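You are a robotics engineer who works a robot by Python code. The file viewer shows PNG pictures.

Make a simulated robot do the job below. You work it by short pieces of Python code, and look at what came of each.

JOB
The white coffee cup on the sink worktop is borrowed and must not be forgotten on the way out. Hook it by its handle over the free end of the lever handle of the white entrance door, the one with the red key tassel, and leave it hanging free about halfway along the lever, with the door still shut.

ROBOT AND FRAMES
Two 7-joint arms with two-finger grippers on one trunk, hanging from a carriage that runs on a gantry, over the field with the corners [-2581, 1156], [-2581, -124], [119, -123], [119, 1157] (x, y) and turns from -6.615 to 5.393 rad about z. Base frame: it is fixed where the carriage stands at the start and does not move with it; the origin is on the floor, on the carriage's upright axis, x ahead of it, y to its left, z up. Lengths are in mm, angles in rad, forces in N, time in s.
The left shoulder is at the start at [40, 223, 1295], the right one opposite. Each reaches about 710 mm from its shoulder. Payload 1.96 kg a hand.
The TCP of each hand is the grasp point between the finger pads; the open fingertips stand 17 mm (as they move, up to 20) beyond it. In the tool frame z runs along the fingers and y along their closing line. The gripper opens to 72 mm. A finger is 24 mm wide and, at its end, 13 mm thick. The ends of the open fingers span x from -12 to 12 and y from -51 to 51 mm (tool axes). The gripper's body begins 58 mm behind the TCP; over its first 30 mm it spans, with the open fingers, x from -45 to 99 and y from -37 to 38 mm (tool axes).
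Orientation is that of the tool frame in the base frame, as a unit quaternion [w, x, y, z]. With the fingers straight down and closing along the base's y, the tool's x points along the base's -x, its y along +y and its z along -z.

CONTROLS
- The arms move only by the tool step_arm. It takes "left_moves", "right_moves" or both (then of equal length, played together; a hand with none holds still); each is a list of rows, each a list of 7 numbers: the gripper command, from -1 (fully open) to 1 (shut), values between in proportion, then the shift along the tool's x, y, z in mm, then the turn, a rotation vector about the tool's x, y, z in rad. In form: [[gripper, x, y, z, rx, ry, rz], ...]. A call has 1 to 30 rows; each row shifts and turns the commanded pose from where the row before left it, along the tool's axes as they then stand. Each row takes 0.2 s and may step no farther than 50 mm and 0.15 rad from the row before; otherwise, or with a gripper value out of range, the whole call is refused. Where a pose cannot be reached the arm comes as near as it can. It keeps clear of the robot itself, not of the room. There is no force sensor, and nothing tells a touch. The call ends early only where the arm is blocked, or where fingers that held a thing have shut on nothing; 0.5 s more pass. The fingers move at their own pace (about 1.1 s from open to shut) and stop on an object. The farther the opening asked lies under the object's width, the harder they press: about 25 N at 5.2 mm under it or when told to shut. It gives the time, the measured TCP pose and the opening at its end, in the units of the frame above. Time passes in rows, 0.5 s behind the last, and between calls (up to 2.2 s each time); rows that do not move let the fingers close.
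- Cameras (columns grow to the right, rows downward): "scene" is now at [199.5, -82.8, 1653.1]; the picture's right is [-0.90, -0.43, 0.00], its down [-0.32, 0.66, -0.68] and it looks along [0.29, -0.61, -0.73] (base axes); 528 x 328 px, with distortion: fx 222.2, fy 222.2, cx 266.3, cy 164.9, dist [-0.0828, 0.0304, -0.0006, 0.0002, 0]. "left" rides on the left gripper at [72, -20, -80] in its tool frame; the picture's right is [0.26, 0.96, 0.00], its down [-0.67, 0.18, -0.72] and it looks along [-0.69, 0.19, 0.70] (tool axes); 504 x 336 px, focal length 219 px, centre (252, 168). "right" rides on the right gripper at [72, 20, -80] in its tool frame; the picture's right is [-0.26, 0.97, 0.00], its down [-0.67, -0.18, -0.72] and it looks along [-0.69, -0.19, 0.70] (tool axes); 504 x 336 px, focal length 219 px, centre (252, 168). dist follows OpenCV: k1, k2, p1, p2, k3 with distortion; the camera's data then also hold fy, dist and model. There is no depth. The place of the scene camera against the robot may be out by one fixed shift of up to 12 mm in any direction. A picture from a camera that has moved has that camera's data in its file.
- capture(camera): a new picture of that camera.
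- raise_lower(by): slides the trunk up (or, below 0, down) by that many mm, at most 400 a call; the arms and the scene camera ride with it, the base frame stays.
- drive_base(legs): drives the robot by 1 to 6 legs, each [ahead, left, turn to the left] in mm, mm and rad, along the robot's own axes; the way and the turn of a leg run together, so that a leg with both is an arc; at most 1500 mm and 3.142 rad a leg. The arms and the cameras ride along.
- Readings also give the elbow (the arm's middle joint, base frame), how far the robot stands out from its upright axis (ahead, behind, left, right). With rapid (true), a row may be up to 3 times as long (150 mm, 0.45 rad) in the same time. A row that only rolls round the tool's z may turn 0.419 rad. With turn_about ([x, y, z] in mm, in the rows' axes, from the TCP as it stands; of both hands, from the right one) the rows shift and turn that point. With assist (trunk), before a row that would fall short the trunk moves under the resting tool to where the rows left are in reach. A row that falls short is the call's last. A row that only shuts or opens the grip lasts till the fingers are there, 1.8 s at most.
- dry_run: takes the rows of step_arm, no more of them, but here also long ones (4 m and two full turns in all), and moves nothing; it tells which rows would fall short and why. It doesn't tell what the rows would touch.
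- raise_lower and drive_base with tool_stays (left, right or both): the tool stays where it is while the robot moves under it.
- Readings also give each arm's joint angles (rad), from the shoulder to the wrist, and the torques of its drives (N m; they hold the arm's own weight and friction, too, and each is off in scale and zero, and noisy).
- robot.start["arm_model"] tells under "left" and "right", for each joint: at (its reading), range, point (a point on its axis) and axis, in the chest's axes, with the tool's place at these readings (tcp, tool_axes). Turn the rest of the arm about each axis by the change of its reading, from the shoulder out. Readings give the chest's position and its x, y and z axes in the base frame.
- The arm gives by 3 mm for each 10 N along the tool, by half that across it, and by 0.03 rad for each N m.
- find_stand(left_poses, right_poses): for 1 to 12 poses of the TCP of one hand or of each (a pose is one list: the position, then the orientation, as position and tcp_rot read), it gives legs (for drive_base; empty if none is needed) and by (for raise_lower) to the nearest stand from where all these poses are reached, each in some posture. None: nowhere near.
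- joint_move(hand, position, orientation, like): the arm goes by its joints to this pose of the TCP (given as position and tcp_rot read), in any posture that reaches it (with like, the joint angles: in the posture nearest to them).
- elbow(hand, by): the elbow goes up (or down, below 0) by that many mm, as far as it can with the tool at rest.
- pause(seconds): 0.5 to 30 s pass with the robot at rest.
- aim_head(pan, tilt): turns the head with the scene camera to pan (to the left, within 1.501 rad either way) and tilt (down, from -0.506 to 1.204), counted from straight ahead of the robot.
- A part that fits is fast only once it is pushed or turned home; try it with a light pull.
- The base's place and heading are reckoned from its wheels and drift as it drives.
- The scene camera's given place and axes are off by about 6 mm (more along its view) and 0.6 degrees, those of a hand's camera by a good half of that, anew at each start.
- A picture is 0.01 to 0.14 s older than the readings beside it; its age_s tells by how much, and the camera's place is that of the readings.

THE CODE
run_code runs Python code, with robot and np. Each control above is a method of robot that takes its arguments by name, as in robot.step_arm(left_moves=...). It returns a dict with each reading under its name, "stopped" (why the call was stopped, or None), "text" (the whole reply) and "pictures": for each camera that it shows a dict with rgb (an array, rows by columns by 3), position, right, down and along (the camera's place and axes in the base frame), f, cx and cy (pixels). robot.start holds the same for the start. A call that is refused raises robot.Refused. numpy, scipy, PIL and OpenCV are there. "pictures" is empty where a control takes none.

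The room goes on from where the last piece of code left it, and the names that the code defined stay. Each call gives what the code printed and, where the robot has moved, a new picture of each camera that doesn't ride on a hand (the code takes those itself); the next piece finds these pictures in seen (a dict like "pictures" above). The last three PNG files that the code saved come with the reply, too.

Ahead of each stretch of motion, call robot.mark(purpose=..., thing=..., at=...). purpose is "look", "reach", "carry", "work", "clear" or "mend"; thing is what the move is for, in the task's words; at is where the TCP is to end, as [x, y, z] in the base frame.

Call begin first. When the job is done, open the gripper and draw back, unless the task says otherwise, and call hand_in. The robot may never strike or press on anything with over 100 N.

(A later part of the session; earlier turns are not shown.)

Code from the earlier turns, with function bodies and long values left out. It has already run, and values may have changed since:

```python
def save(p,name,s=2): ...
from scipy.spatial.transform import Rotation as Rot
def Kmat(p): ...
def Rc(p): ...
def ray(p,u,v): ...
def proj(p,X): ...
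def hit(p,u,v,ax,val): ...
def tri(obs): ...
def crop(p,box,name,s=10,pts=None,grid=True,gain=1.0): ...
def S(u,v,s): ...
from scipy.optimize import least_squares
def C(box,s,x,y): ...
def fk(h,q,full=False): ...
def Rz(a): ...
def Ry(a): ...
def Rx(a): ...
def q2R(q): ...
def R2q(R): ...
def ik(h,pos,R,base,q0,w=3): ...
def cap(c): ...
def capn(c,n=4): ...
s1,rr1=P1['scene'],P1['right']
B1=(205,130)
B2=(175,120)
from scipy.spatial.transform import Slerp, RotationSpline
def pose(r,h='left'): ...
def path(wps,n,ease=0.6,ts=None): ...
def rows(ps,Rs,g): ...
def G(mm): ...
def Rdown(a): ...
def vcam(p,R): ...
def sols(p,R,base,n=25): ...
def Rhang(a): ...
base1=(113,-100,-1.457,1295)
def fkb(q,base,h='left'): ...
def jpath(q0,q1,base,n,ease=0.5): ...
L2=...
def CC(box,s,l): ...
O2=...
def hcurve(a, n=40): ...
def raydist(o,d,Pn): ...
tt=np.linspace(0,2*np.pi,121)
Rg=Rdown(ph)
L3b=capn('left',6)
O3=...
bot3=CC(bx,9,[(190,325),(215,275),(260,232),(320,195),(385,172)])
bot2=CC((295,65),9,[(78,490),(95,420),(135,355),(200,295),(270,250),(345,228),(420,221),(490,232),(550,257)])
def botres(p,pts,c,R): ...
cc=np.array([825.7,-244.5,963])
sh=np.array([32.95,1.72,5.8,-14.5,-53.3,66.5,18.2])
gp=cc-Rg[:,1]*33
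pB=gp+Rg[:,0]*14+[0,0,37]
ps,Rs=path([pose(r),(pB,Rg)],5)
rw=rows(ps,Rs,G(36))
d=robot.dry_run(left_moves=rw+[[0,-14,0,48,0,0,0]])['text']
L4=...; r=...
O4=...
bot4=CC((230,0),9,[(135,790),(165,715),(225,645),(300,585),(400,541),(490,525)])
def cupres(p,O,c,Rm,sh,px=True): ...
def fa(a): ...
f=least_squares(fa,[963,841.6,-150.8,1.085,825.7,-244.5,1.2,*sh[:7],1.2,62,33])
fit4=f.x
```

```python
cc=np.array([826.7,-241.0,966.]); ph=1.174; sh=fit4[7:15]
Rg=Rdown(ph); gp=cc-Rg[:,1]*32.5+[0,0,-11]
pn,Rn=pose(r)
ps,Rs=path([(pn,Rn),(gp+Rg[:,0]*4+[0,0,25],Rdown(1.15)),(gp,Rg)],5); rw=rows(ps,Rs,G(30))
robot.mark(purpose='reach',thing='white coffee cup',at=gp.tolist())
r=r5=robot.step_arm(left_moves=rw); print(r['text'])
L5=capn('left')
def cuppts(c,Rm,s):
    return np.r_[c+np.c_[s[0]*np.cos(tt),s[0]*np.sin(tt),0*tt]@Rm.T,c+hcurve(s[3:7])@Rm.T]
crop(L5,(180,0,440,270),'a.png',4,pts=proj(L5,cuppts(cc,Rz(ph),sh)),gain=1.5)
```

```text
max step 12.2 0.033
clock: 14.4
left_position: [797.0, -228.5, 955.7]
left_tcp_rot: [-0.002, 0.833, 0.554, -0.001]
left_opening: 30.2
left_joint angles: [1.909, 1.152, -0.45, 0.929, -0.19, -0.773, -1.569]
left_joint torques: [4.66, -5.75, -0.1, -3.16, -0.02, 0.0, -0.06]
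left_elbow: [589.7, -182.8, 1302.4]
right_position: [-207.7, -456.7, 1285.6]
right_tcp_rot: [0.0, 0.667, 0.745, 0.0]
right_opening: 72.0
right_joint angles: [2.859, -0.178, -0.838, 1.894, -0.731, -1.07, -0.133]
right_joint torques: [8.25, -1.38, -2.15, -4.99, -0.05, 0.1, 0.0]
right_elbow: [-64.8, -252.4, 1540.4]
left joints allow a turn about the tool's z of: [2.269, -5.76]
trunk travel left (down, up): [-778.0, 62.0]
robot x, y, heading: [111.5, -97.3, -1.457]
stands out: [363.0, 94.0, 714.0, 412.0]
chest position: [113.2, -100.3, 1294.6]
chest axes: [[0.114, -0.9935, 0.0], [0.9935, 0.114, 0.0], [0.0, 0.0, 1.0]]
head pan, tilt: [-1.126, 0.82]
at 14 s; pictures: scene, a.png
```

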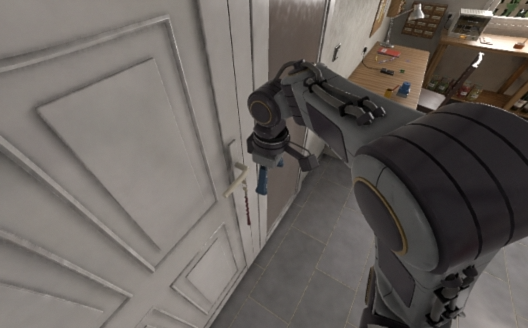

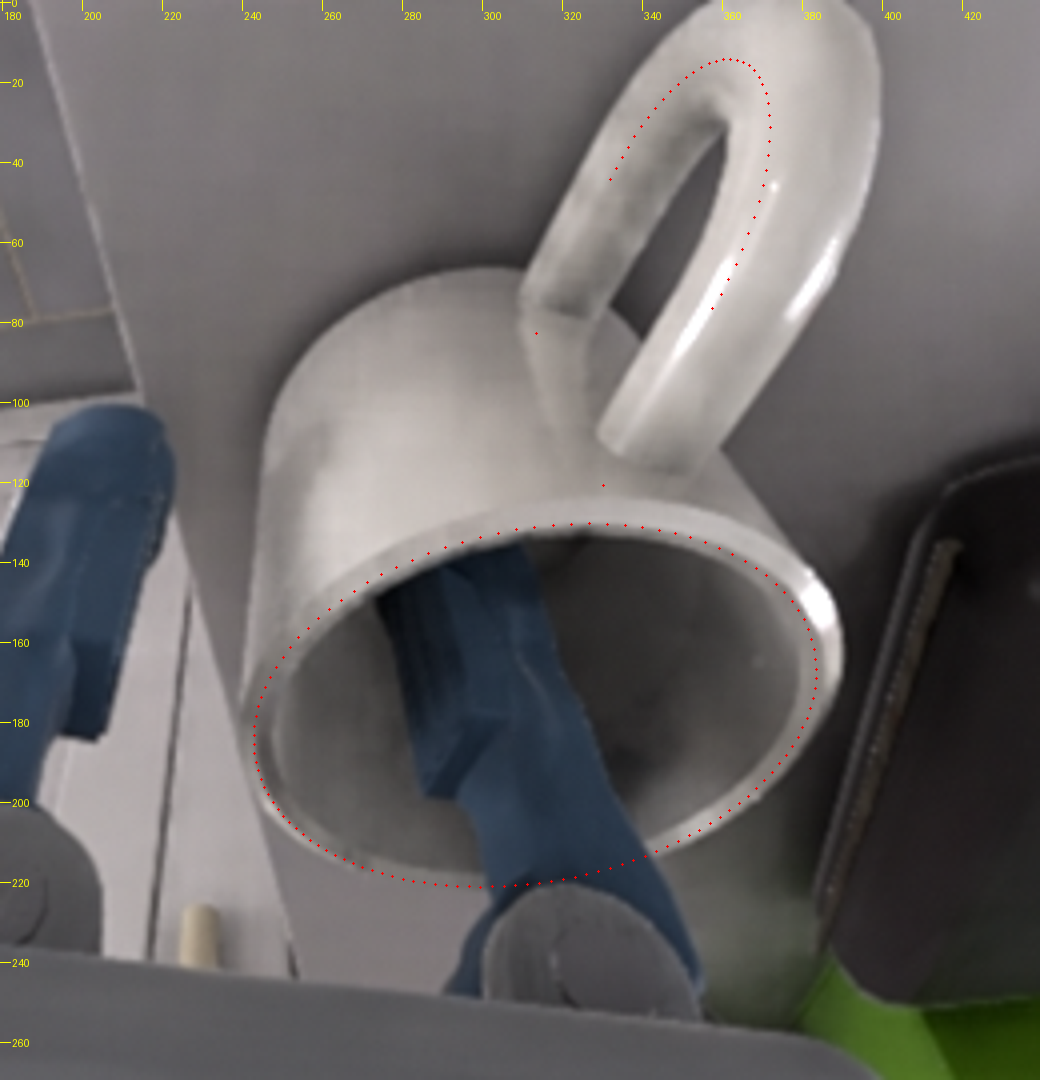

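```python
robot.mark(purpose='reach',thing='white coffee cup',at=gp.tolist())
r=robot.step_arm(left_moves=[[1,0,0,0,0,0,0]]); print(r['left_opening'],r['left_position'],r['stopped'])
L6=cap('left')
if r['left_opening']>1:
    pn,Rn=pose(r)
    robot.mark(purpose='carry',thing='white coffee cup',at=(pn+[-10,0,65]).tolist())
    ps,Rs=path([(pn,Rn),(pn+[-1,0,30],Rn),(pn+[-10,0,65],Rn)],5); rw=rows(ps,Rs,1)
    r=r7=robot.step_arm(left_moves=rw); print(r['text'])
    L7=capn('left'); save(L7,'c.png',2)
crop(L5,(290,0,410,125),'a.png',8,gain=1.5); crop(L5,(230,100,400,230),'b.png',7,gain=1.5)
```

```text
4.1 [796.9, -228.6, 955.5] None
max step 17.5 0.0
clock: 16.9
left_position: [787.4, -227.4, 1020.7]
left_tcp_rot: [-0.001, 0.833, 0.554, -0.001]
left_opening: 4.1
left_joint angles: [2.342, 1.004, -0.862, 1.182, -0.227, -0.77, -1.56]
left_joint torques: [4.3, -12.93, -0.21, -3.65, -0.05, -0.08, -0.02]
left_elbow: [581.8, -189.2, 1367.7]
right_position: [-207.8, -456.7, 1285.6]
right_tcp_rot: [0.0, 0.667, 0.745, 0.0]
right_opening: 72.0
right_joint angles: [2.861, -0.178, -0.838, 1.894, -0.731, -1.072, -0.133]
right_joint torques: [8.13, -2.48, -2.21, -4.99, -0.03, 0.07, 0.04]
right_elbow: [-68.0, -251.9, 1539.2]
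left joints allow a turn about the tool's z of: [2.443, -5.76]
trunk travel left (down, up): [-778.0, 62.0]
robot x, y, heading: [111.5, -97.3, -1.457]
stands out: [362.0, 94.0, 703.0, 412.0]
chest position: [113.1, -100.3, 1294.6]
chest axes: [[0.114, -0.9935, 0.0], [0.9935, 0.114, -0.0001], [0.0001, 0.0, 1.0]]
head pan, tilt: [-1.126, 0.82]
at 17 s; pictures: scene, c.png, a.png, b.png
```

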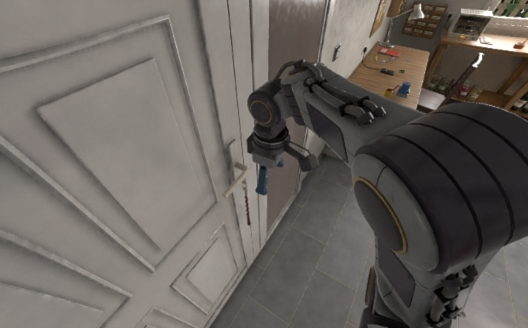

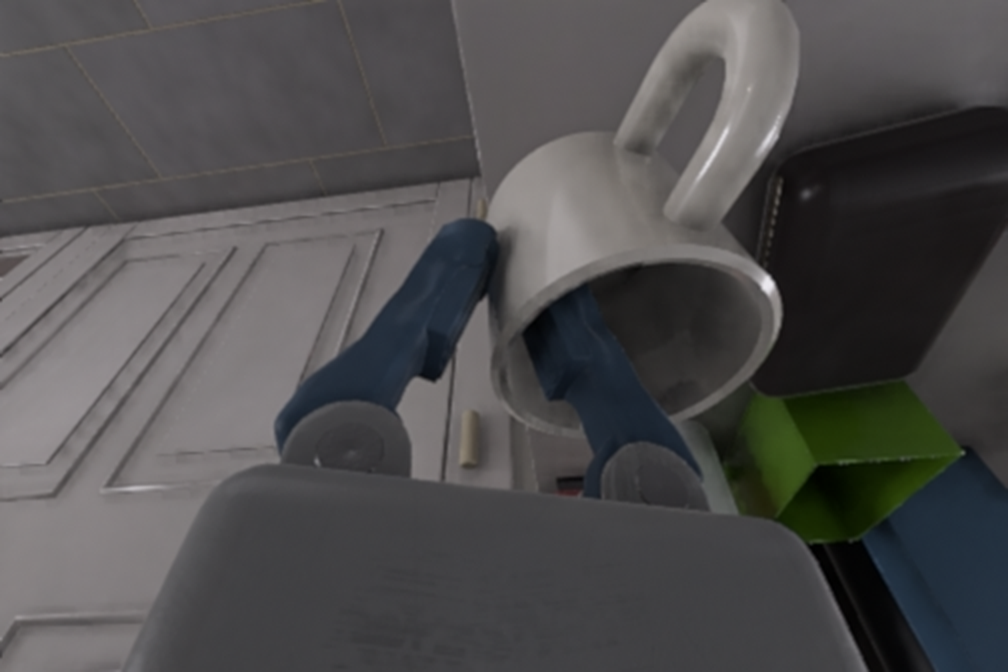

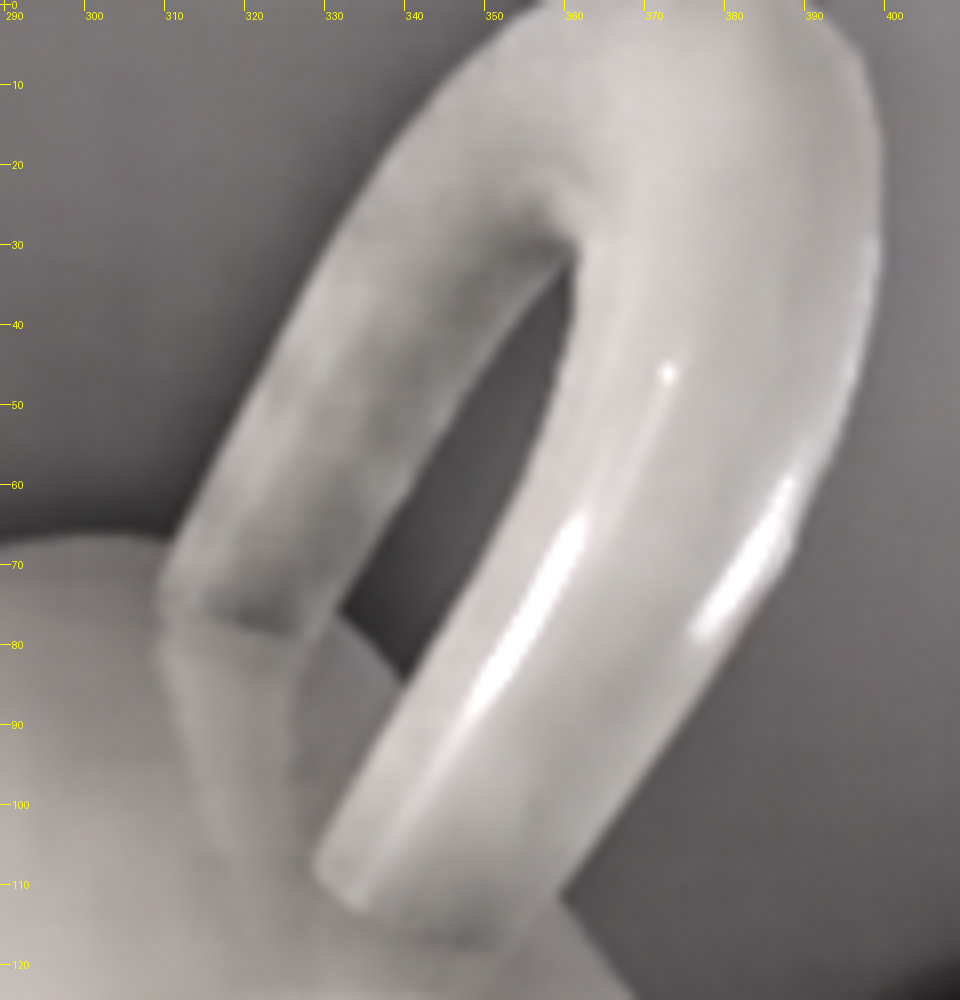

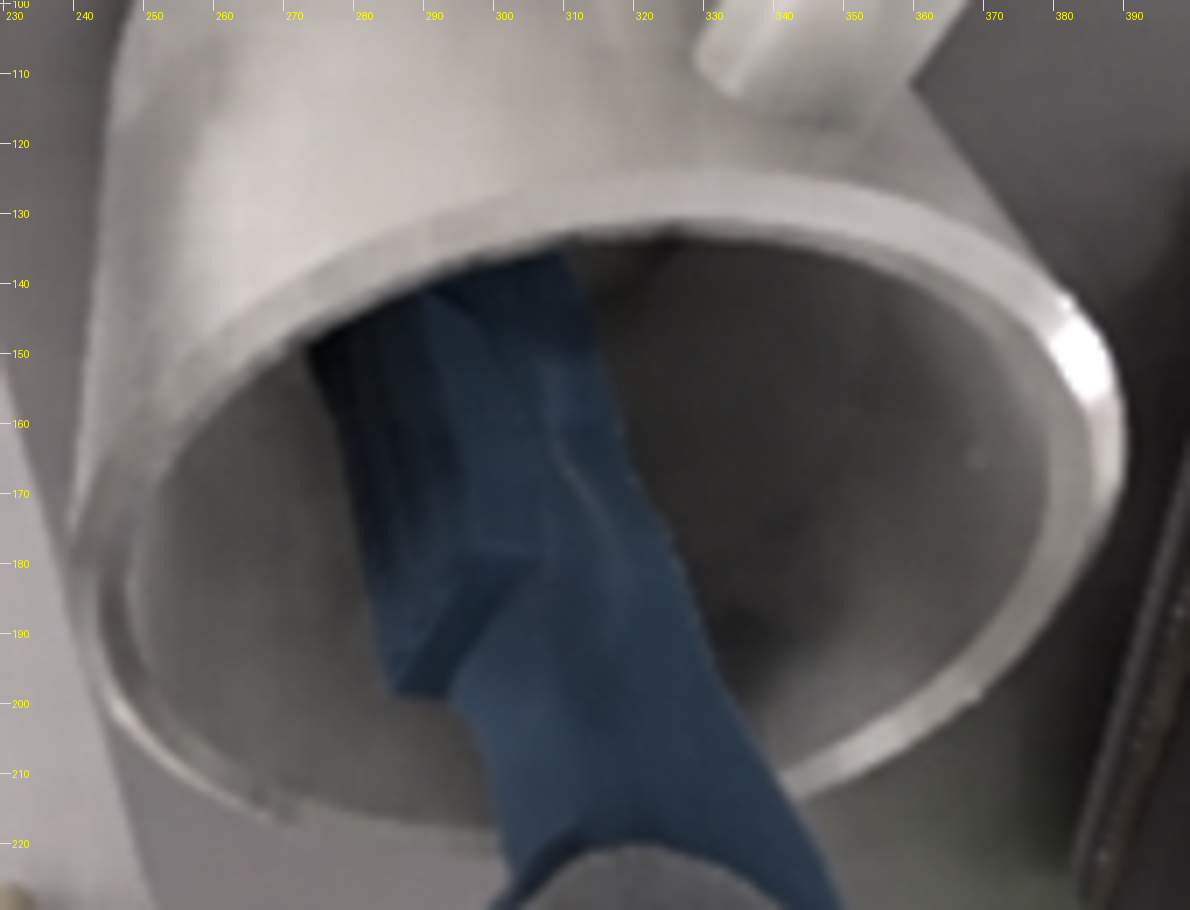

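```python
O5=dict(handle=CC((290,0),8,[(185,515),(240,410),(300,300),(360,195),(430,100),(500,32),(835,20),(868,75),(883,170),(879,280),(858,390),(825,480),(780,575),(720,675),(650,775),(580,865),
  (330,820),(380,725),(440,625),(495,535),(540,440),(570,340),(545,272),(490,350),(430,450),(370,555)]),
  rim=CC((230,100),7,[(1108,355),(1127,440),(1112,520),(1070,595),(1000,675),(920,738),(830,790),(480,858),(240,815),(160,767),(100,690),(72,590),(350,317),(450,272),(600,240),(700,237),(800,247)]),
  wall=CC((230,100),7,[(106,150),(95,290),(82,430),(950,135),(1000,205),(1045,262)]))
def pert(p,a):
    q=dict(p); M=Rc(p); q['position']=p['position']+M@a[:3]; M=M@Rot.from_rotvec(a[3:]).as_matrix(); q['right'],q['down'],q['along']=M.T; return q
def fa(a):
    z=a[0]; c2=np.array([a[1],a[2],z]); c3=np.array([a[4],a[5],z]); s=a[7:15]
    e=a[15:21]*[2,2,2,.004,.004,.004]; E=a[21:].reshape(4,6)*[.4,.4,.4,.002,.002,.002]
    return np.r_[2*np.r_[cupres(pert(L2,e+E[0]),O2,c2,Rz(a[3]),s),cupres(pert(L3b,e+E[1]),O3,c3,Rz(a[6]),s),cupres(pert(L4,e+E[2]),O4,c3,Rz(a[6]),s),cupres(pert(L5,e+E[3]),O5,c3,Rz(a[6]),s)],a[15:]]
f=least_squares(fa,np.r_[fit4[:15],np.zeros(30)]); print(f.x[:15],'\n',f.x[15:].reshape(5,6),np.sqrt(np.mean(f.fun**2)))
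print('sd',np.sqrt(np.diag(np.linalg.inv(f.jac.T@f.jac)))[:21]); fit5=f.x; sh=f.x[7:15]
lev=np.array([[-215,-625,1085],[-278,-625,1085],[-340,-625,1085]])
def moved(p,b0,b1):
    q=dict(p); M=Rz(b1[2]-b0[2]); q['position']=M@(p['position']-[b0[0],b0[1],b0[3]])+[b1[0],b1[1],b1[3]]
    for k in ['right','down','along']: q[k]=M@p[k]
    return q
for b in [(-100,-100,-1.457,1295),(-160,-100,-1.457,1295),(-220,-100,-1.457,1295),(-220,-100,-1.3,1295),(-300,-100,-1.2,1295)]:
    print(b,proj(moved(rr1,base1,b),lev).round().tolist())
    for x in [-150,-245]:
        print('    ',ik('left',[x,-600,1033],Rhang(1.5),b,[1.2,.1,1.3,1.46,-.2,1.25,1.6]))
```

```text
[ 969.987  839.165 -148.91     1.111  826.548 -238.632    1.172   33.029    0.937    5.512  -14.114  -51.954   65.1     16.9      1.047] 
 [[-0.408 -0.078 -0.035 -1.851  1.336  1.734]
 [ 0.    -0.043  0.042  1.271 -0.065 -0.06 ]
 [-0.171  0.48  -0.082 -0.498 -0.168  0.112]
 [ 0.343 -0.935 -0.826  1.341 -0.256  2.772]
 [-0.254  0.482  0.859 -3.04   1.157 -1.957]] 1.3866818157990932
sd [2.183 2.227 2.26  0.01  2.003 2.107 0.006 0.291 0.065 0.175 0.43  0.698 0.597 0.794 0.041 0.971 0.982 0.985 0.666 0.735 0.768]
(-100, -100, -1.457, 1295) [[397.0, 134.0], [355.0, 139.0], [316.0, 144.0]]
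     (array([ 1.273, -0.29 ,  0.839,  1.072, -0.236,  1.344,  2.026]), np.float64(0.0671081260912164))
     (array([ 1.078, -0.351,  1.094,  0.918, -0.54 ,  1.094,  1.466]), np.float64(45.646354936953955))
(-160, -100, -1.457, 1295) [[437.0, 129.0], [395.0, 134.0], [354.0, 139.0]]
     (array([ 1.408, -0.141,  0.732,  1.319, -0.238,  1.4  ,  2.157]), np.float64(0.060272482913115294))
     (array([ 1.1  , -0.351,  0.947,  0.873, -0.562,  1.211,  1.596]), np.float64(7.155825457647817))
(-220, -100, -1.457, 1295) [[480.0, 124.0], [435.0, 130.0], [393.0, 135.0]]
     (array([ 1.537, -0.05 ,  0.581,  1.488, -0.216,  1.419,  2.341]), np.float64(0.07988967189349275))
     (array([ 1.331, -0.221,  0.8  ,  1.187, -0.242,  1.373,  2.073]), np.float64(0.05807854547191455))
(-220, -100, -1.3, 1295) [[424.0, 128.0], [383.0, 128.0], [343.0, 128.0]]
     (array([ 1.422, -0.155,  0.643,  1.288, -0.442,  1.248,  2.04 ]), np.float64(0.08307028065876905))
     (array([ 1.107, -0.351,  0.899,  0.897, -0.599,  1.108,  1.59 ]), np.float64(0.4334876462127622))
(-300, -100, -1.2, 1295) [[439.0, 131.0], [401.0, 128.0], [362.0, 125.0]]
     (array([ 1.181,  0.092,  0.941,  1.232, -0.82 ,  0.832,  1.401]), np.float64(0.08327971846978179))
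     (array([ 1.306, -0.257,  0.735,  1.112, -0.484,  1.118,  1.885]), np.float64(0.08246130538066611))
at 17 s; pictures: none, as the robot has not moved
```

```python
q7=np.array(r['left_joint angles'])
b=(-325,-90,-1.22,1295)
print(proj(moved(rr1,base1,b),lev).round().tolist(),proj(moved(s1,base1,b),lev).round().tolist())
print('right hand',fkb(r['right_joint angles'],b,'right')[0])
for p in [[-110,-570,1040],[-245,-605,1036],[-245,-500,1045]]:
    print(p); sols(p,Rhang(1.46),b,20)
qH,e=ik('left',[-110,-570,1040],Rhang(1.46),b,[1.2,.2,.9,1.3,-.5,.9,1.6]); print(qH,e)
for t in np.linspace(0,1,11):
    T,R,pts=fkb(q7+(qH-q7)*t,b); print(T.round(),R[:,2],R[:,0],pts[3].round(),pts[5].round())
```

```text
[[456.0, 137.0], [419.0, 135.0], [381.0, 132.0]] [[139.0, 281.0], [162.0, 263.0], [184.0, 247.0]]
right hand [-554.    -511.487 1285.374]
[-110, -570, 1040]
   [ 1.775 -0.284  0.126  1.553 -0.124  1.24   2.952] [ -88. -312. 1319.] 0.05
   [ 1.25   0.352  0.929  1.467 -0.845  0.777  1.359] [  43. -247. 1200.] 0.62
   [ 0.944  0.436  1.4    1.489 -0.74   0.584  1.015] [  46. -208. 1146.] 0.73
   [ 0.655  0.404  1.838  1.514 -0.584  0.441  0.725] [  25. -173. 1101.] 0.73
   [ 0.435  0.296  2.191  1.535 -0.413  0.349  0.476] [  -9. -147. 1070.] 0.37
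[-245, -605, 1036]
   [ 1.545 -0.351  0.573  1.19   0.109  1.116  2.66 ] [-117. -311. 1265.] 0.05
   [ 1.141 -0.082  1.033  1.103 -0.668  0.901  1.429] [ -66. -281. 1175.] 0.32
   [ 0.881 -0.057  1.421  1.075 -0.76   0.654  0.958] [ -74. -250. 1127.] 0.34
   [ 0.569 -0.137  1.953  1.105 -0.662  0.347  0.439] [-109. -209. 1086.] 0.26
   [ 0.299 -0.351  2.491  1.164 -0.381  0.121 -0.094] [-170. -173. 1073.] 0.05
[-245, -500, 1045]
   [ 1.364 -0.208  0.478  1.536 -1.416  1.405  1.186] [ -81. -301. 1219.] 0.05
   [ 1.617 -0.242  0.729  1.717  0.444  1.523  2.866] [ -92. -313. 1286.] 0.14
   [ 1.572 -0.311  0.797  1.643  0.986  1.508 -2.952] [-112. -312. 1276.] 0.05
   [ 1.043  0.012  0.913  1.536 -1.416  1.027  0.711] [ -45. -261. 1149.] 0.05
   [ 0.41   0.101  1.735  1.641 -0.991  0.491  0.194] [ -66. -153. 1056.] 0.48
   [-0.206 -0.319  2.516  1.728 -0.272  0.181 -0.412] [-203.  -59. 1053.] 0.05
[ 1.278  0.338  0.885  1.466 -0.85   0.798  1.397] 0.031839349094789596
[ 359.  -55. 1020.] [-0.005  0.    -1.   ] [ 0.158  0.987 -0.001] [ 149.  -66. 1367.] [ 360.  -55. 1193.]
[ 363. -139. 1011.] [ 0.084 -0.132 -0.988] [ 0.015  0.991 -0.132] [ 147.  -91. 1365.] [ 348. -116. 1182.]
[ 347. -225. 1001.] [ 0.121 -0.288 -0.95 ] [-0.138  0.943 -0.304] [ 144. -117. 1358.] [ 326. -175. 1165.]
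[ 312. -309.  991.] [ 0.108 -0.451 -0.886] [-0.315  0.83  -0.46 ] [ 138. -142. 1348.] [ 293. -231. 1144.]
[ 259. -384.  983.] [ 0.054 -0.602 -0.796] [-0.526  0.661 -0.536] [ 130. -166. 1334.] [ 250. -280. 1121.]
[ 194. -448.  980.] [-0.02  -0.732 -0.681] [-0.75   0.461 -0.474] [ 120. -188. 1317.] [ 197. -321. 1098.]
[ 122. -497.  983.] [-0.091 -0.833 -0.546] [-0.932  0.265 -0.249] [ 108. -207. 1297.] [ 138. -353. 1077.]
[  51. -533.  992.] [-0.135 -0.906 -0.402] [-0.989  0.098  0.112] [  94. -224. 1275.] [  75. -376. 1061.]
[ -14. -555. 1006.] [-0.137 -0.954 -0.266] [-0.851 -0.024  0.524] [  78. -236. 1252.] [  10. -390. 1052.]
[ -68. -567. 1023.] [-0.089 -0.983 -0.162] [-0.501 -0.096  0.86 ] [  61. -246. 1229.] [ -53. -397. 1051.]
[-110. -570. 1040.] [ 0.    -0.994 -0.111] [ 0.    -0.111  0.994] [  41. -251. 1205.] [-110. -398. 1059.]
at 17 s; pictures: none, as the robot has not moved
```

```python
def leg(cur,tgt):
    d=(Rz(-cur[2])@np.array([tgt[0]-cur[0],tgt[1]-cur[1],0]))[:2]; th=tgt[2]-cur[2]
    V=np.array([[np.sin(th),-(1-np.cos(th))],[1-np.cos(th),np.sin(th)]])/th
    return [float(x) for x in np.linalg.solve(V,d)]+[float(th)]
lg=leg(r['robot x, y, heading'],(-325,-90,-1.22)); print(lg)
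robot.mark(purpose='carry',thing='white coffee cup',at=[-245,-605,1036])
r=r8=robot.drive_base(legs=[lg]); print(r['text'])
R8=capn('right'); S8=capn('scene'); L8=capn('left')
save(R8,'a.png',2); save(L8,'b.png',2)
```

```text
[-107.84401965521019, -424.0870213264052, 0.2370000000000001]
clock: 19.6
left_position: [365.8, -62.7, 1021.1]
left_tcp_rot: [-0.002, 0.763, 0.647, -0.002]
left_opening: 4.1
left_joint angles: [2.339, 1.005, -0.859, 1.173, -0.227, -0.773, -1.559]
left_joint torques: [4.28, -12.0, -0.11, -3.49, -0.02, -0.05, -0.04]
left_elbow: [155.1, -72.0, 1368.1]
right_position: [-551.1, -513.5, 1285.3]
right_tcp_rot: [0.0, 0.576, 0.818, 0.0]
right_opening: 72.0
right_joint angles: [2.861, -0.178, -0.838, 1.894, -0.731, -1.072, -0.133]
right_joint torques: [8.08, -2.43, -2.23, -4.49, 0.02, 0.12, -0.01]
right_elbow: [-465.6, -285.0, 1541.1]
trunk travel left (down, up): [-778.0, 62.0]
robot x, y, heading: [-320.4, -94.4, -1.224]
stands out: [362.0, 94.0, 704.0, 412.0]
chest position: [-320.0, -92.5, 1295.1]
chest axes: [[0.3395, -0.9406, -0.0001], [0.9406, 0.3395, 0.0], [0.0, 0.0, 1.0]]
head pan, tilt: [-1.126, 0.82]
at 20 s; pictures: scene, a.png, b.png
```

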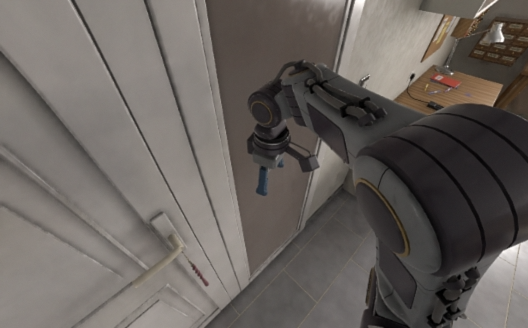

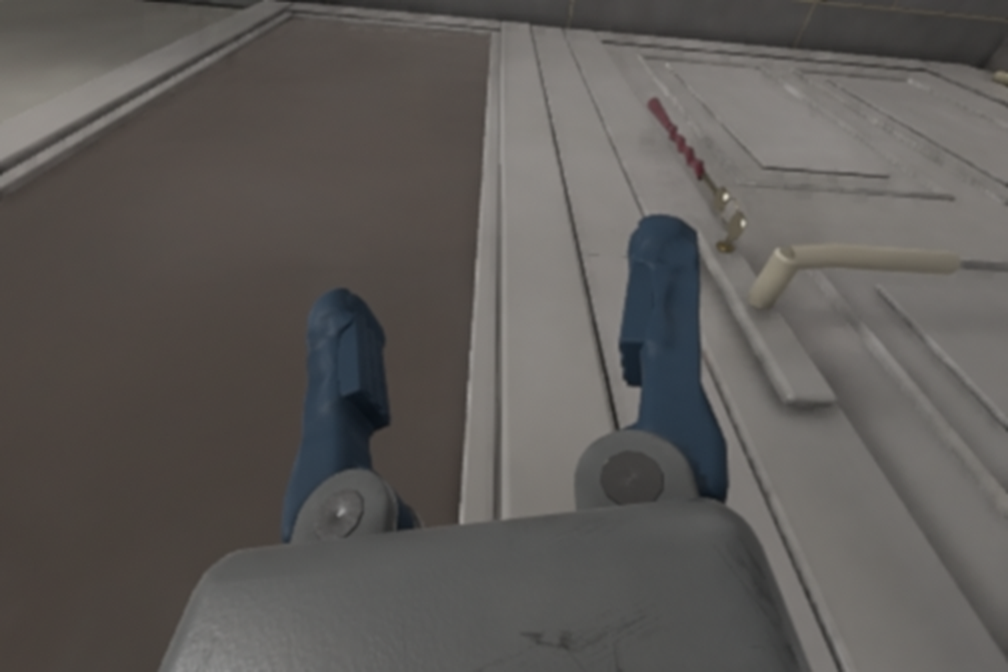

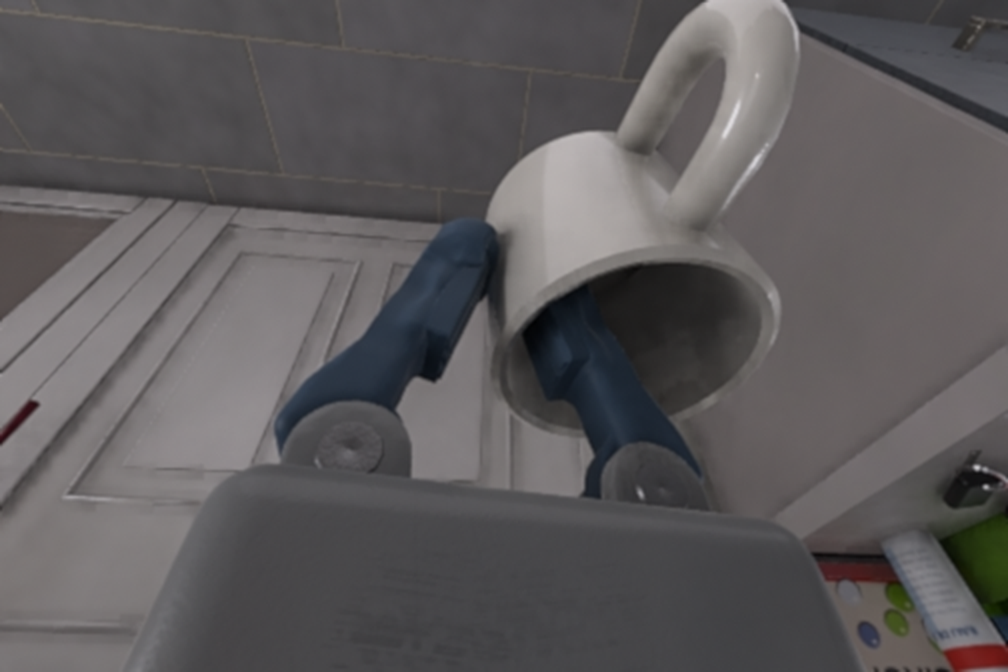

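```python
crop(R8,(350,85,504,210),'a.png',8,gain=1.5); crop(S8,(120,205,220,300),'b.png',10,gain=1.4)
```

```text
at 20 s; pictures: a.png, b.png
```

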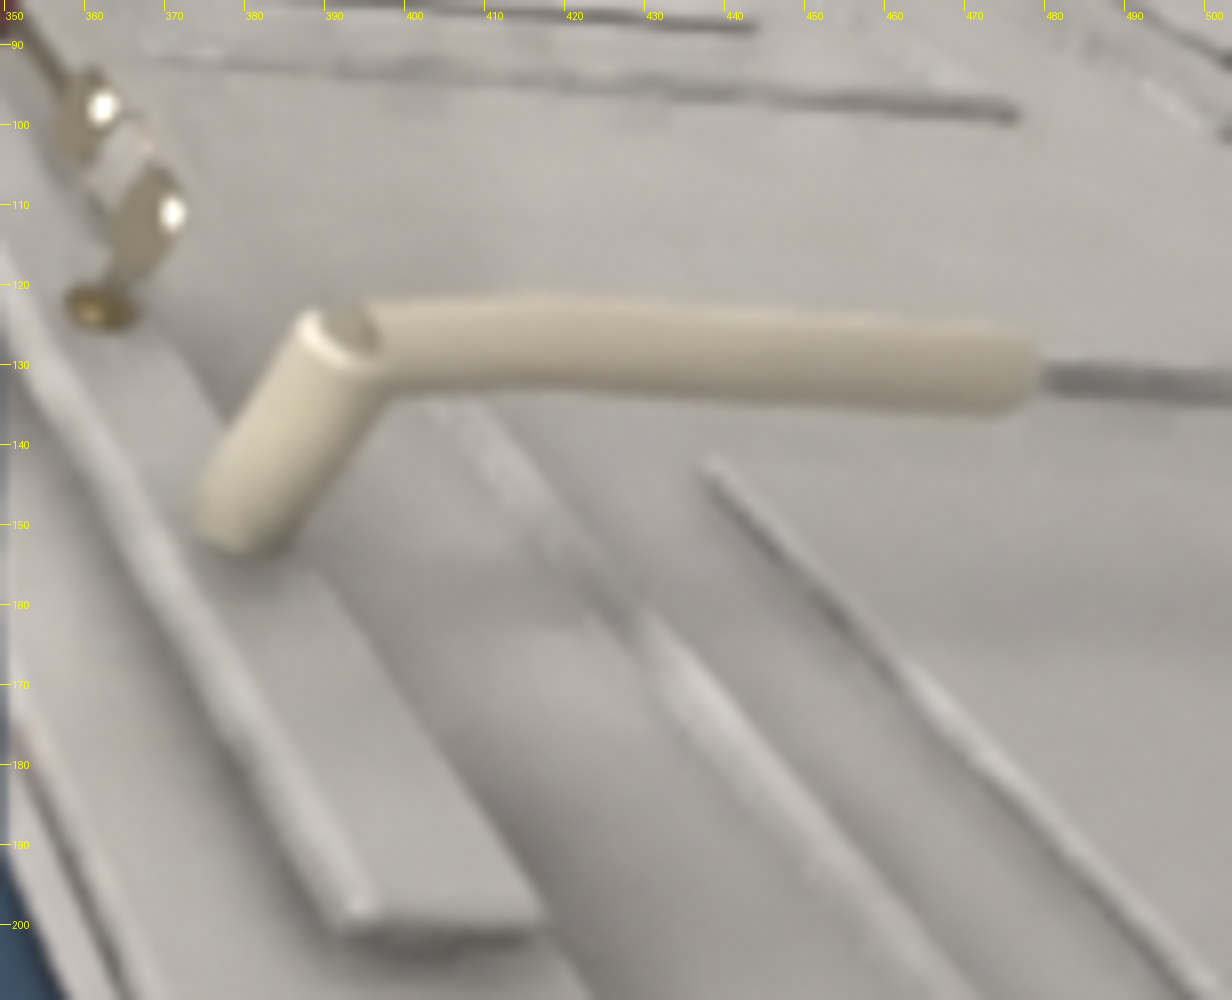

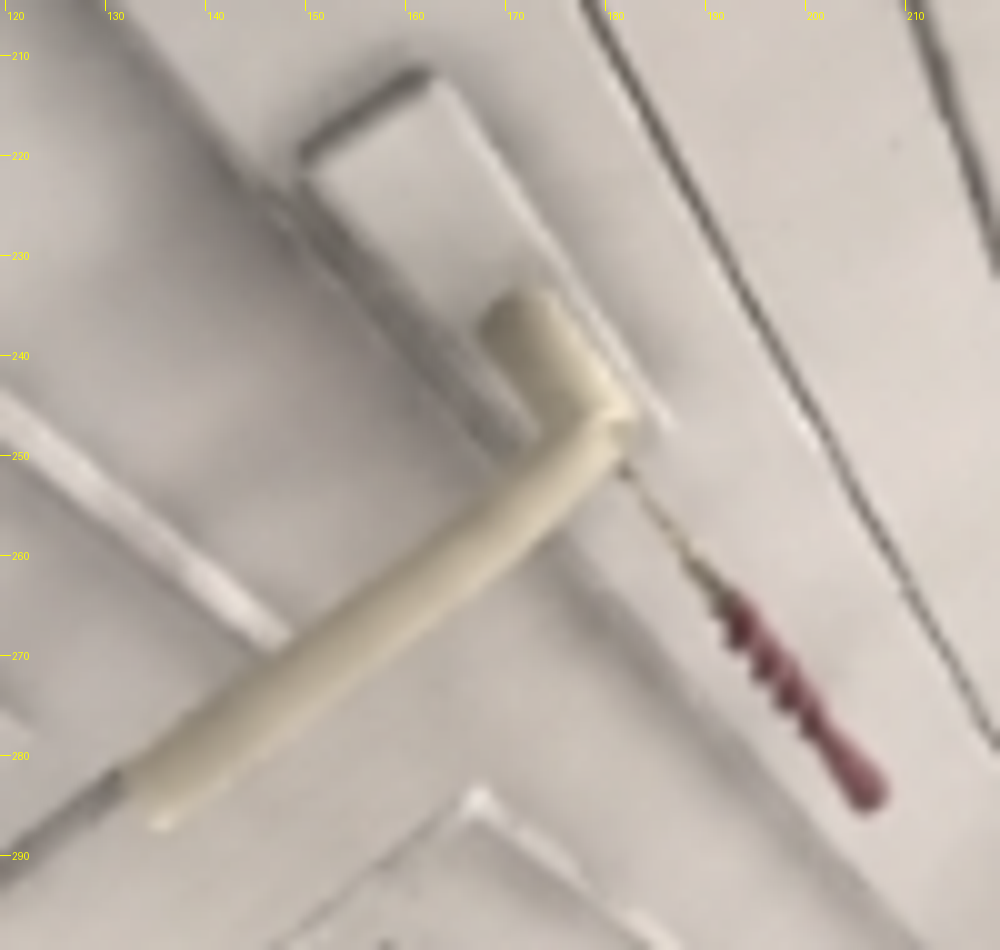

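```python
B3=(350,85);B4=(120,205)
for n,a,b_,c,d in [('tip',(203,655),(955,262),(1012,371),(146,797)),('bend',(412,385),(222,362),(335,350),(592,420)),('root',(316,345),(298,540),(241,526),(518,318)),('plate top right',(238,160),(335,1015),(545,918),(305,175))]:
    ob=[(s1,*C(B1,10,*a)),(rr1,*C(B2,10,*b_)),(R8,*C(B3,8,*c)),(S8,*C(B4,10,*d))]
    X,e=tri(ob); print(n,X,np.round(e,1),'right only',tri(ob[1:3]),'scene only',tri([ob[0],ob[3]]))
print('key',tri([(rr1,*C(B2,10,345,265)),(R8,*C(B3,8,100,308))]))
base2=(-320,-92.5,-1.224,1295.1)
q8=np.array(r['left_joint angles'])
pH=[-115,-560,1040]
qH,e=ik('left',pH,Rhang(1.46),base2,[1.2,.2,.9,1.3,-.5,.9,1.6]); print(qH,e)
def jpath2(r,q1,base,n,tgt):
    ps,Rs=jpath(np.array(r['left_joint angles']),q1,base,n); p,R=pose(r)
    w=np.linspace(1,0,n+1); dp=p-ps[0]; dR=Rot.from_matrix(R@Rs[0].T).as_rotvec()
    ps=ps+np.outer(w,dp); Rs=np.array([Rot.from_rotvec(dR*k).as_matrix()@M for k,M in zip(w,Rs)]); return ps,Rs
ps,Rs=jpath2(r,qH,base2,30,pH); rw=rows(ps,Rs,1)
print(robot.dry_run(left_moves=rw)['text'])
```

```text
tip [-205.507 -615.024 1098.014] [7.7 7.3 6.8 6.5] right only (array([-202.212, -610.952, 1092.237]), [0.3087129336956285, 0.3087129336953904]) scene only (array([-206.805, -617.477, 1107.11 ]), [0.07931833086005766, 0.07931833086004401])
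bend [-330.967 -625.429 1092.662] [10.4  9.2  8.1  7.3] right only (array([-329.097, -619.05 , 1086.902]), [0.38606835828223807, 0.3860683582824191]) scene only (array([-329.891, -627.872, 1105.196]), [1.144956291085487, 1.1449562910853444])
root [-329.752 -665.972 1094.075] [7.8 6.6 6.4 5.2] right only (array([-328.179, -660.472, 1090.681]), [0.29138371863902185, 0.2913837186391177]) scene only (array([-329.906, -668.498, 1101.686]), [1.0721630921812428, 1.0721630921815146])
plate top right [-311.551 -672.447 1189.217] [7.8 4.6 7.1 4.4] right only (array([-309.893, -667.769, 1185.558]), [1.087899252567713, 1.0878992525675029]) scene only (array([-311.112, -671.852, 1198.857]), [1.2248694531337871, 1.2248694531339388])
key (array([-330.081, -660.051, 1012.328]), [0.4051880552581125, 0.4051880552579713])
[ 1.248  0.346  0.898  1.521 -0.923  0.822  1.297] 0.039004500225974015
max step 39.2 0.182
every row is in reach
at 20 s; pictures: scene
```

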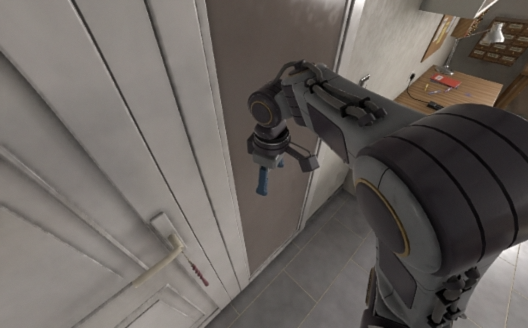

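```python
def resample(ps,Rs,n,ramp=(0.45,0.8),k=333):
    Q=Rot.from_matrix(Rs); d=np.maximum(np.linalg.norm(np.diff(ps,axis=0),axis=1),k*(Q[:-1].inv()*Q[1:]).magnitude())
    s=np.r_[0,np.cumsum(d)]; v=np.ones(n); v[:len(ramp)]=ramp; v[-len(ramp):]=ramp[::-1]
    u=np.clip(np.r_[0,np.cumsum(v)]/v.sum()*s[-1],0,s[-1])
    return np.array([np.interp(u,s,ps[:,i]) for i in range(3)]).T,Slerp(s,Q)(u).as_matrix()
pH=[-112,-555,1045]
qH,e=ik('left',pH,Rhang(1.46),base2,[1.1,.3,1.1,1.5,-.8,.7,1.1]); print(qH,e)
ps,Rs=jpath2(r,qH,base2,120,pH); ps,Rs=resample(ps,Rs,30); rw=rows(ps,Rs,1)
print('cup min y',min((p+R@np.array([a,33+b_,c]))[1] for p,R in zip(ps,Rs) for a,b_,c in [(72,0,20),(35,35,50),(-35,35,50),(35,-35,50),(-35,-35,50)]))
d=robot.dry_run(left_moves=rw)['text']; print(d)
if d.startswith('every') and np.linalg.norm(np.array(rw)[:,4:],axis=1).max()<0.15:
    robot.mark(purpose='carry',thing='white coffee cup',at=[-232,-587,1047])
    r=r9=robot.step_arm(left_moves=rw); print(r['text'])
    L9=capn('left'); R9=capn('right'); save(L9,'a.png',2); crop(L9,(290,0,504,140),'b.png',6,gain=1.3)
```

```text
[ 1.113  0.431  1.114  1.573 -0.892  0.729  1.112] 0.0098175557404254
max step 44.6 0.134
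cup min y -608.5719438435299
every row is in reach
clock: 26.0
left_position: [-113.2, -554.7, 1044.2]
left_tcp_rot: [-0.469, -0.526, 0.529, -0.473]
left_opening: 4.1
left_joint angles: [0.93, 0.471, 1.375, 1.592, -0.817, 0.625, 0.93]
left_joint torques: [9.25, -1.76, 6.21, 1.73, -1.78, -0.71, 0.0]
left_elbow: [55.9, -205.9, 1146.2]
right_position: [-551.6, -513.5, 1285.3]
right_tcp_rot: [0.0, 0.576, 0.818, 0.0]
right_opening: 72.0
right_joint angles: [2.861, -0.178, -0.838, 1.892, -0.731, -1.073, -0.133]
right_joint torques: [8.03, -1.45, -2.11, -4.61, -0.06, 0.11, 0.04]
right_elbow: [-463.6, -280.8, 1539.8]
left joints allow a turn about the tool's z of: [6.283, -2.793]
trunk travel left (down, up): [-778.0, 62.0]
robot x, y, heading: [-320.9, -94.4, -1.224]
stands out: [528.0, 94.0, 383.0, 412.0]
chest position: [-320.6, -93.7, 1294.4]
chest axes: [[0.3395, -0.9406, -0.0001], [0.9406, 0.3395, 0.0], [0.0, -0.0001, 1.0]]
head pan, tilt: [-1.126, 0.82]
at 26 s; pictures: scene, a.png, b.png
```

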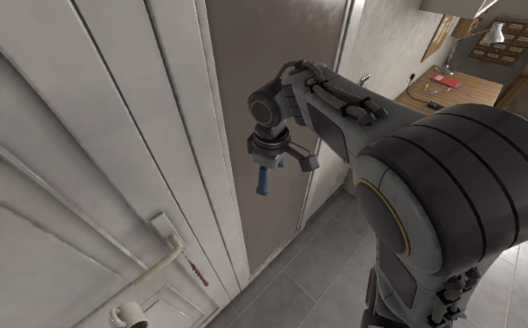

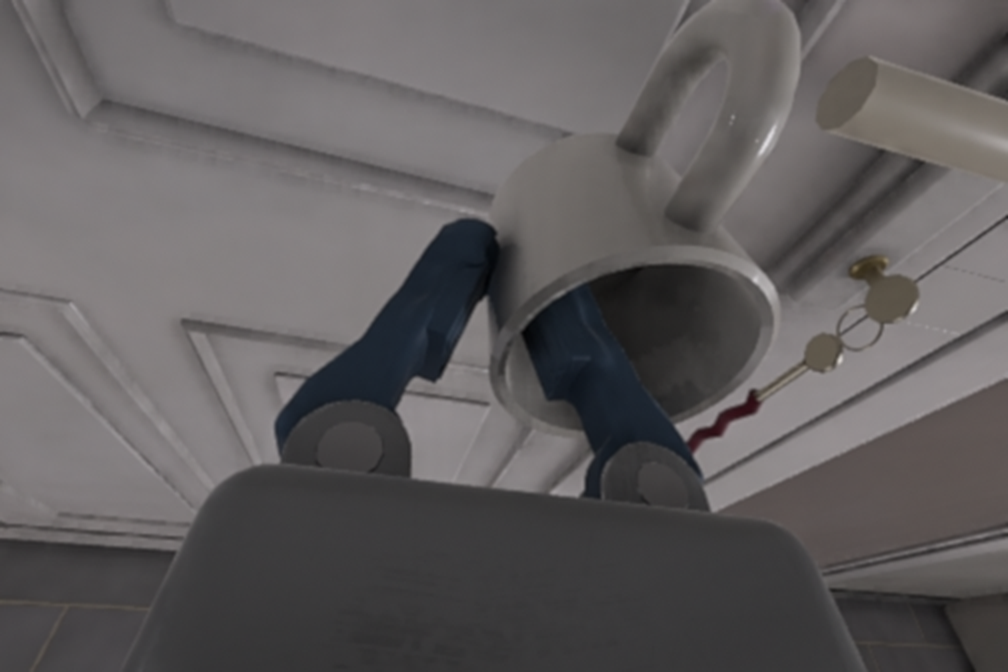

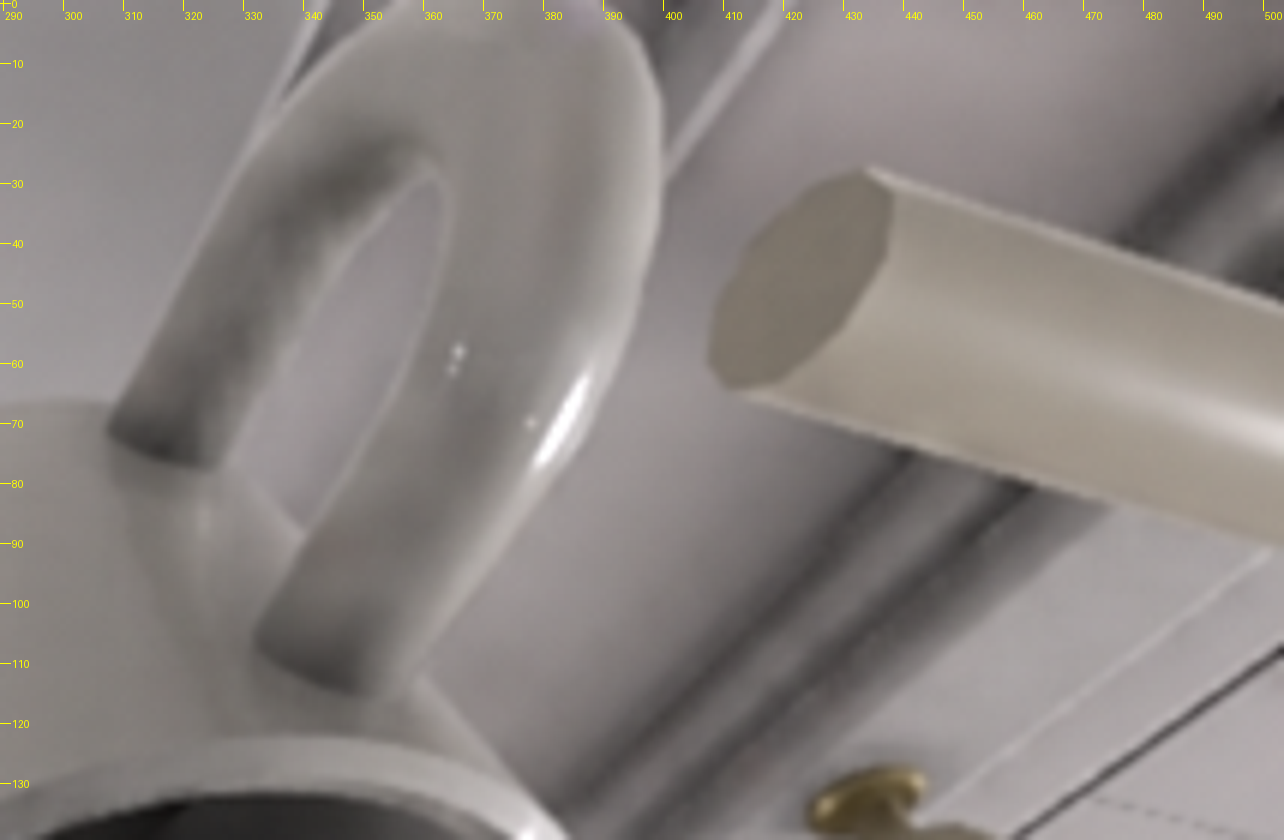

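```python
B9=(290,0)
tip9=C(B9,6,801,279)
print(tri([(L9,*tip9),(R9,*C(B3,8,1012,371))]),tri([(L9,*tip9),(R9,*C(B3,8,1012,371)),(rr1,*C(B2,10,955,262))]))
print('key',tri([(L9,*C(B9,6,868,798)),(R9,*C(B3,8,100,308))]))
face9=CC(B9,6,[(865,168),(893,187),(889,243),(850,312),(795,370),(732,390),(708,363),(714,303),(757,236),(815,183)])
for x in [-198,-203,-208]:
    X=np.array([hit(L9,*q,0,x) for q in face9])[:,1:]
    f=least_squares(lambda a:np.linalg.norm(X-a[:2],axis=1)-a[2],[*X.mean(0),9]); print(x,f.x,f.fun.round(1))
crop(L8,(290,0,410,125),'a.png',8,gain=1.3); crop(L7,(230,100,400,230),'b.png',7,gain=1.5); crop(R9,(420,85,504,170),'c.png',10,gain=1.4)
```

```text
(array([-197.589, -614.274, 1091.769]), [3.5735240953562015, 3.573524095355985]) (array([-199.743, -613.714, 1091.737]), [4.992718100983408, 2.5705563173443196, 2.8801477042533365])
key (array([-326.394, -666.2  , 1009.867]), [3.7363084347029867, 3.7363084347030924])
-198 [-618.798 1093.497    9.571] [ 0.1  0.2 -0.1 -0.4  0.2  0.2 -0.1  0.1 -0.3  0.1]
-203 [-625.247 1092.038   10.021] [ 0.1  0.2 -0.1 -0.4  0.2  0.2 -0.1  0.1 -0.3  0.1]
-208 [-631.696 1090.58    10.471] [ 0.1  0.2 -0.1 -0.4  0.2  0.2 -0.1  0.1 -0.3  0.1]
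at 26 s; pictures: a.png, b.png, c.png
```

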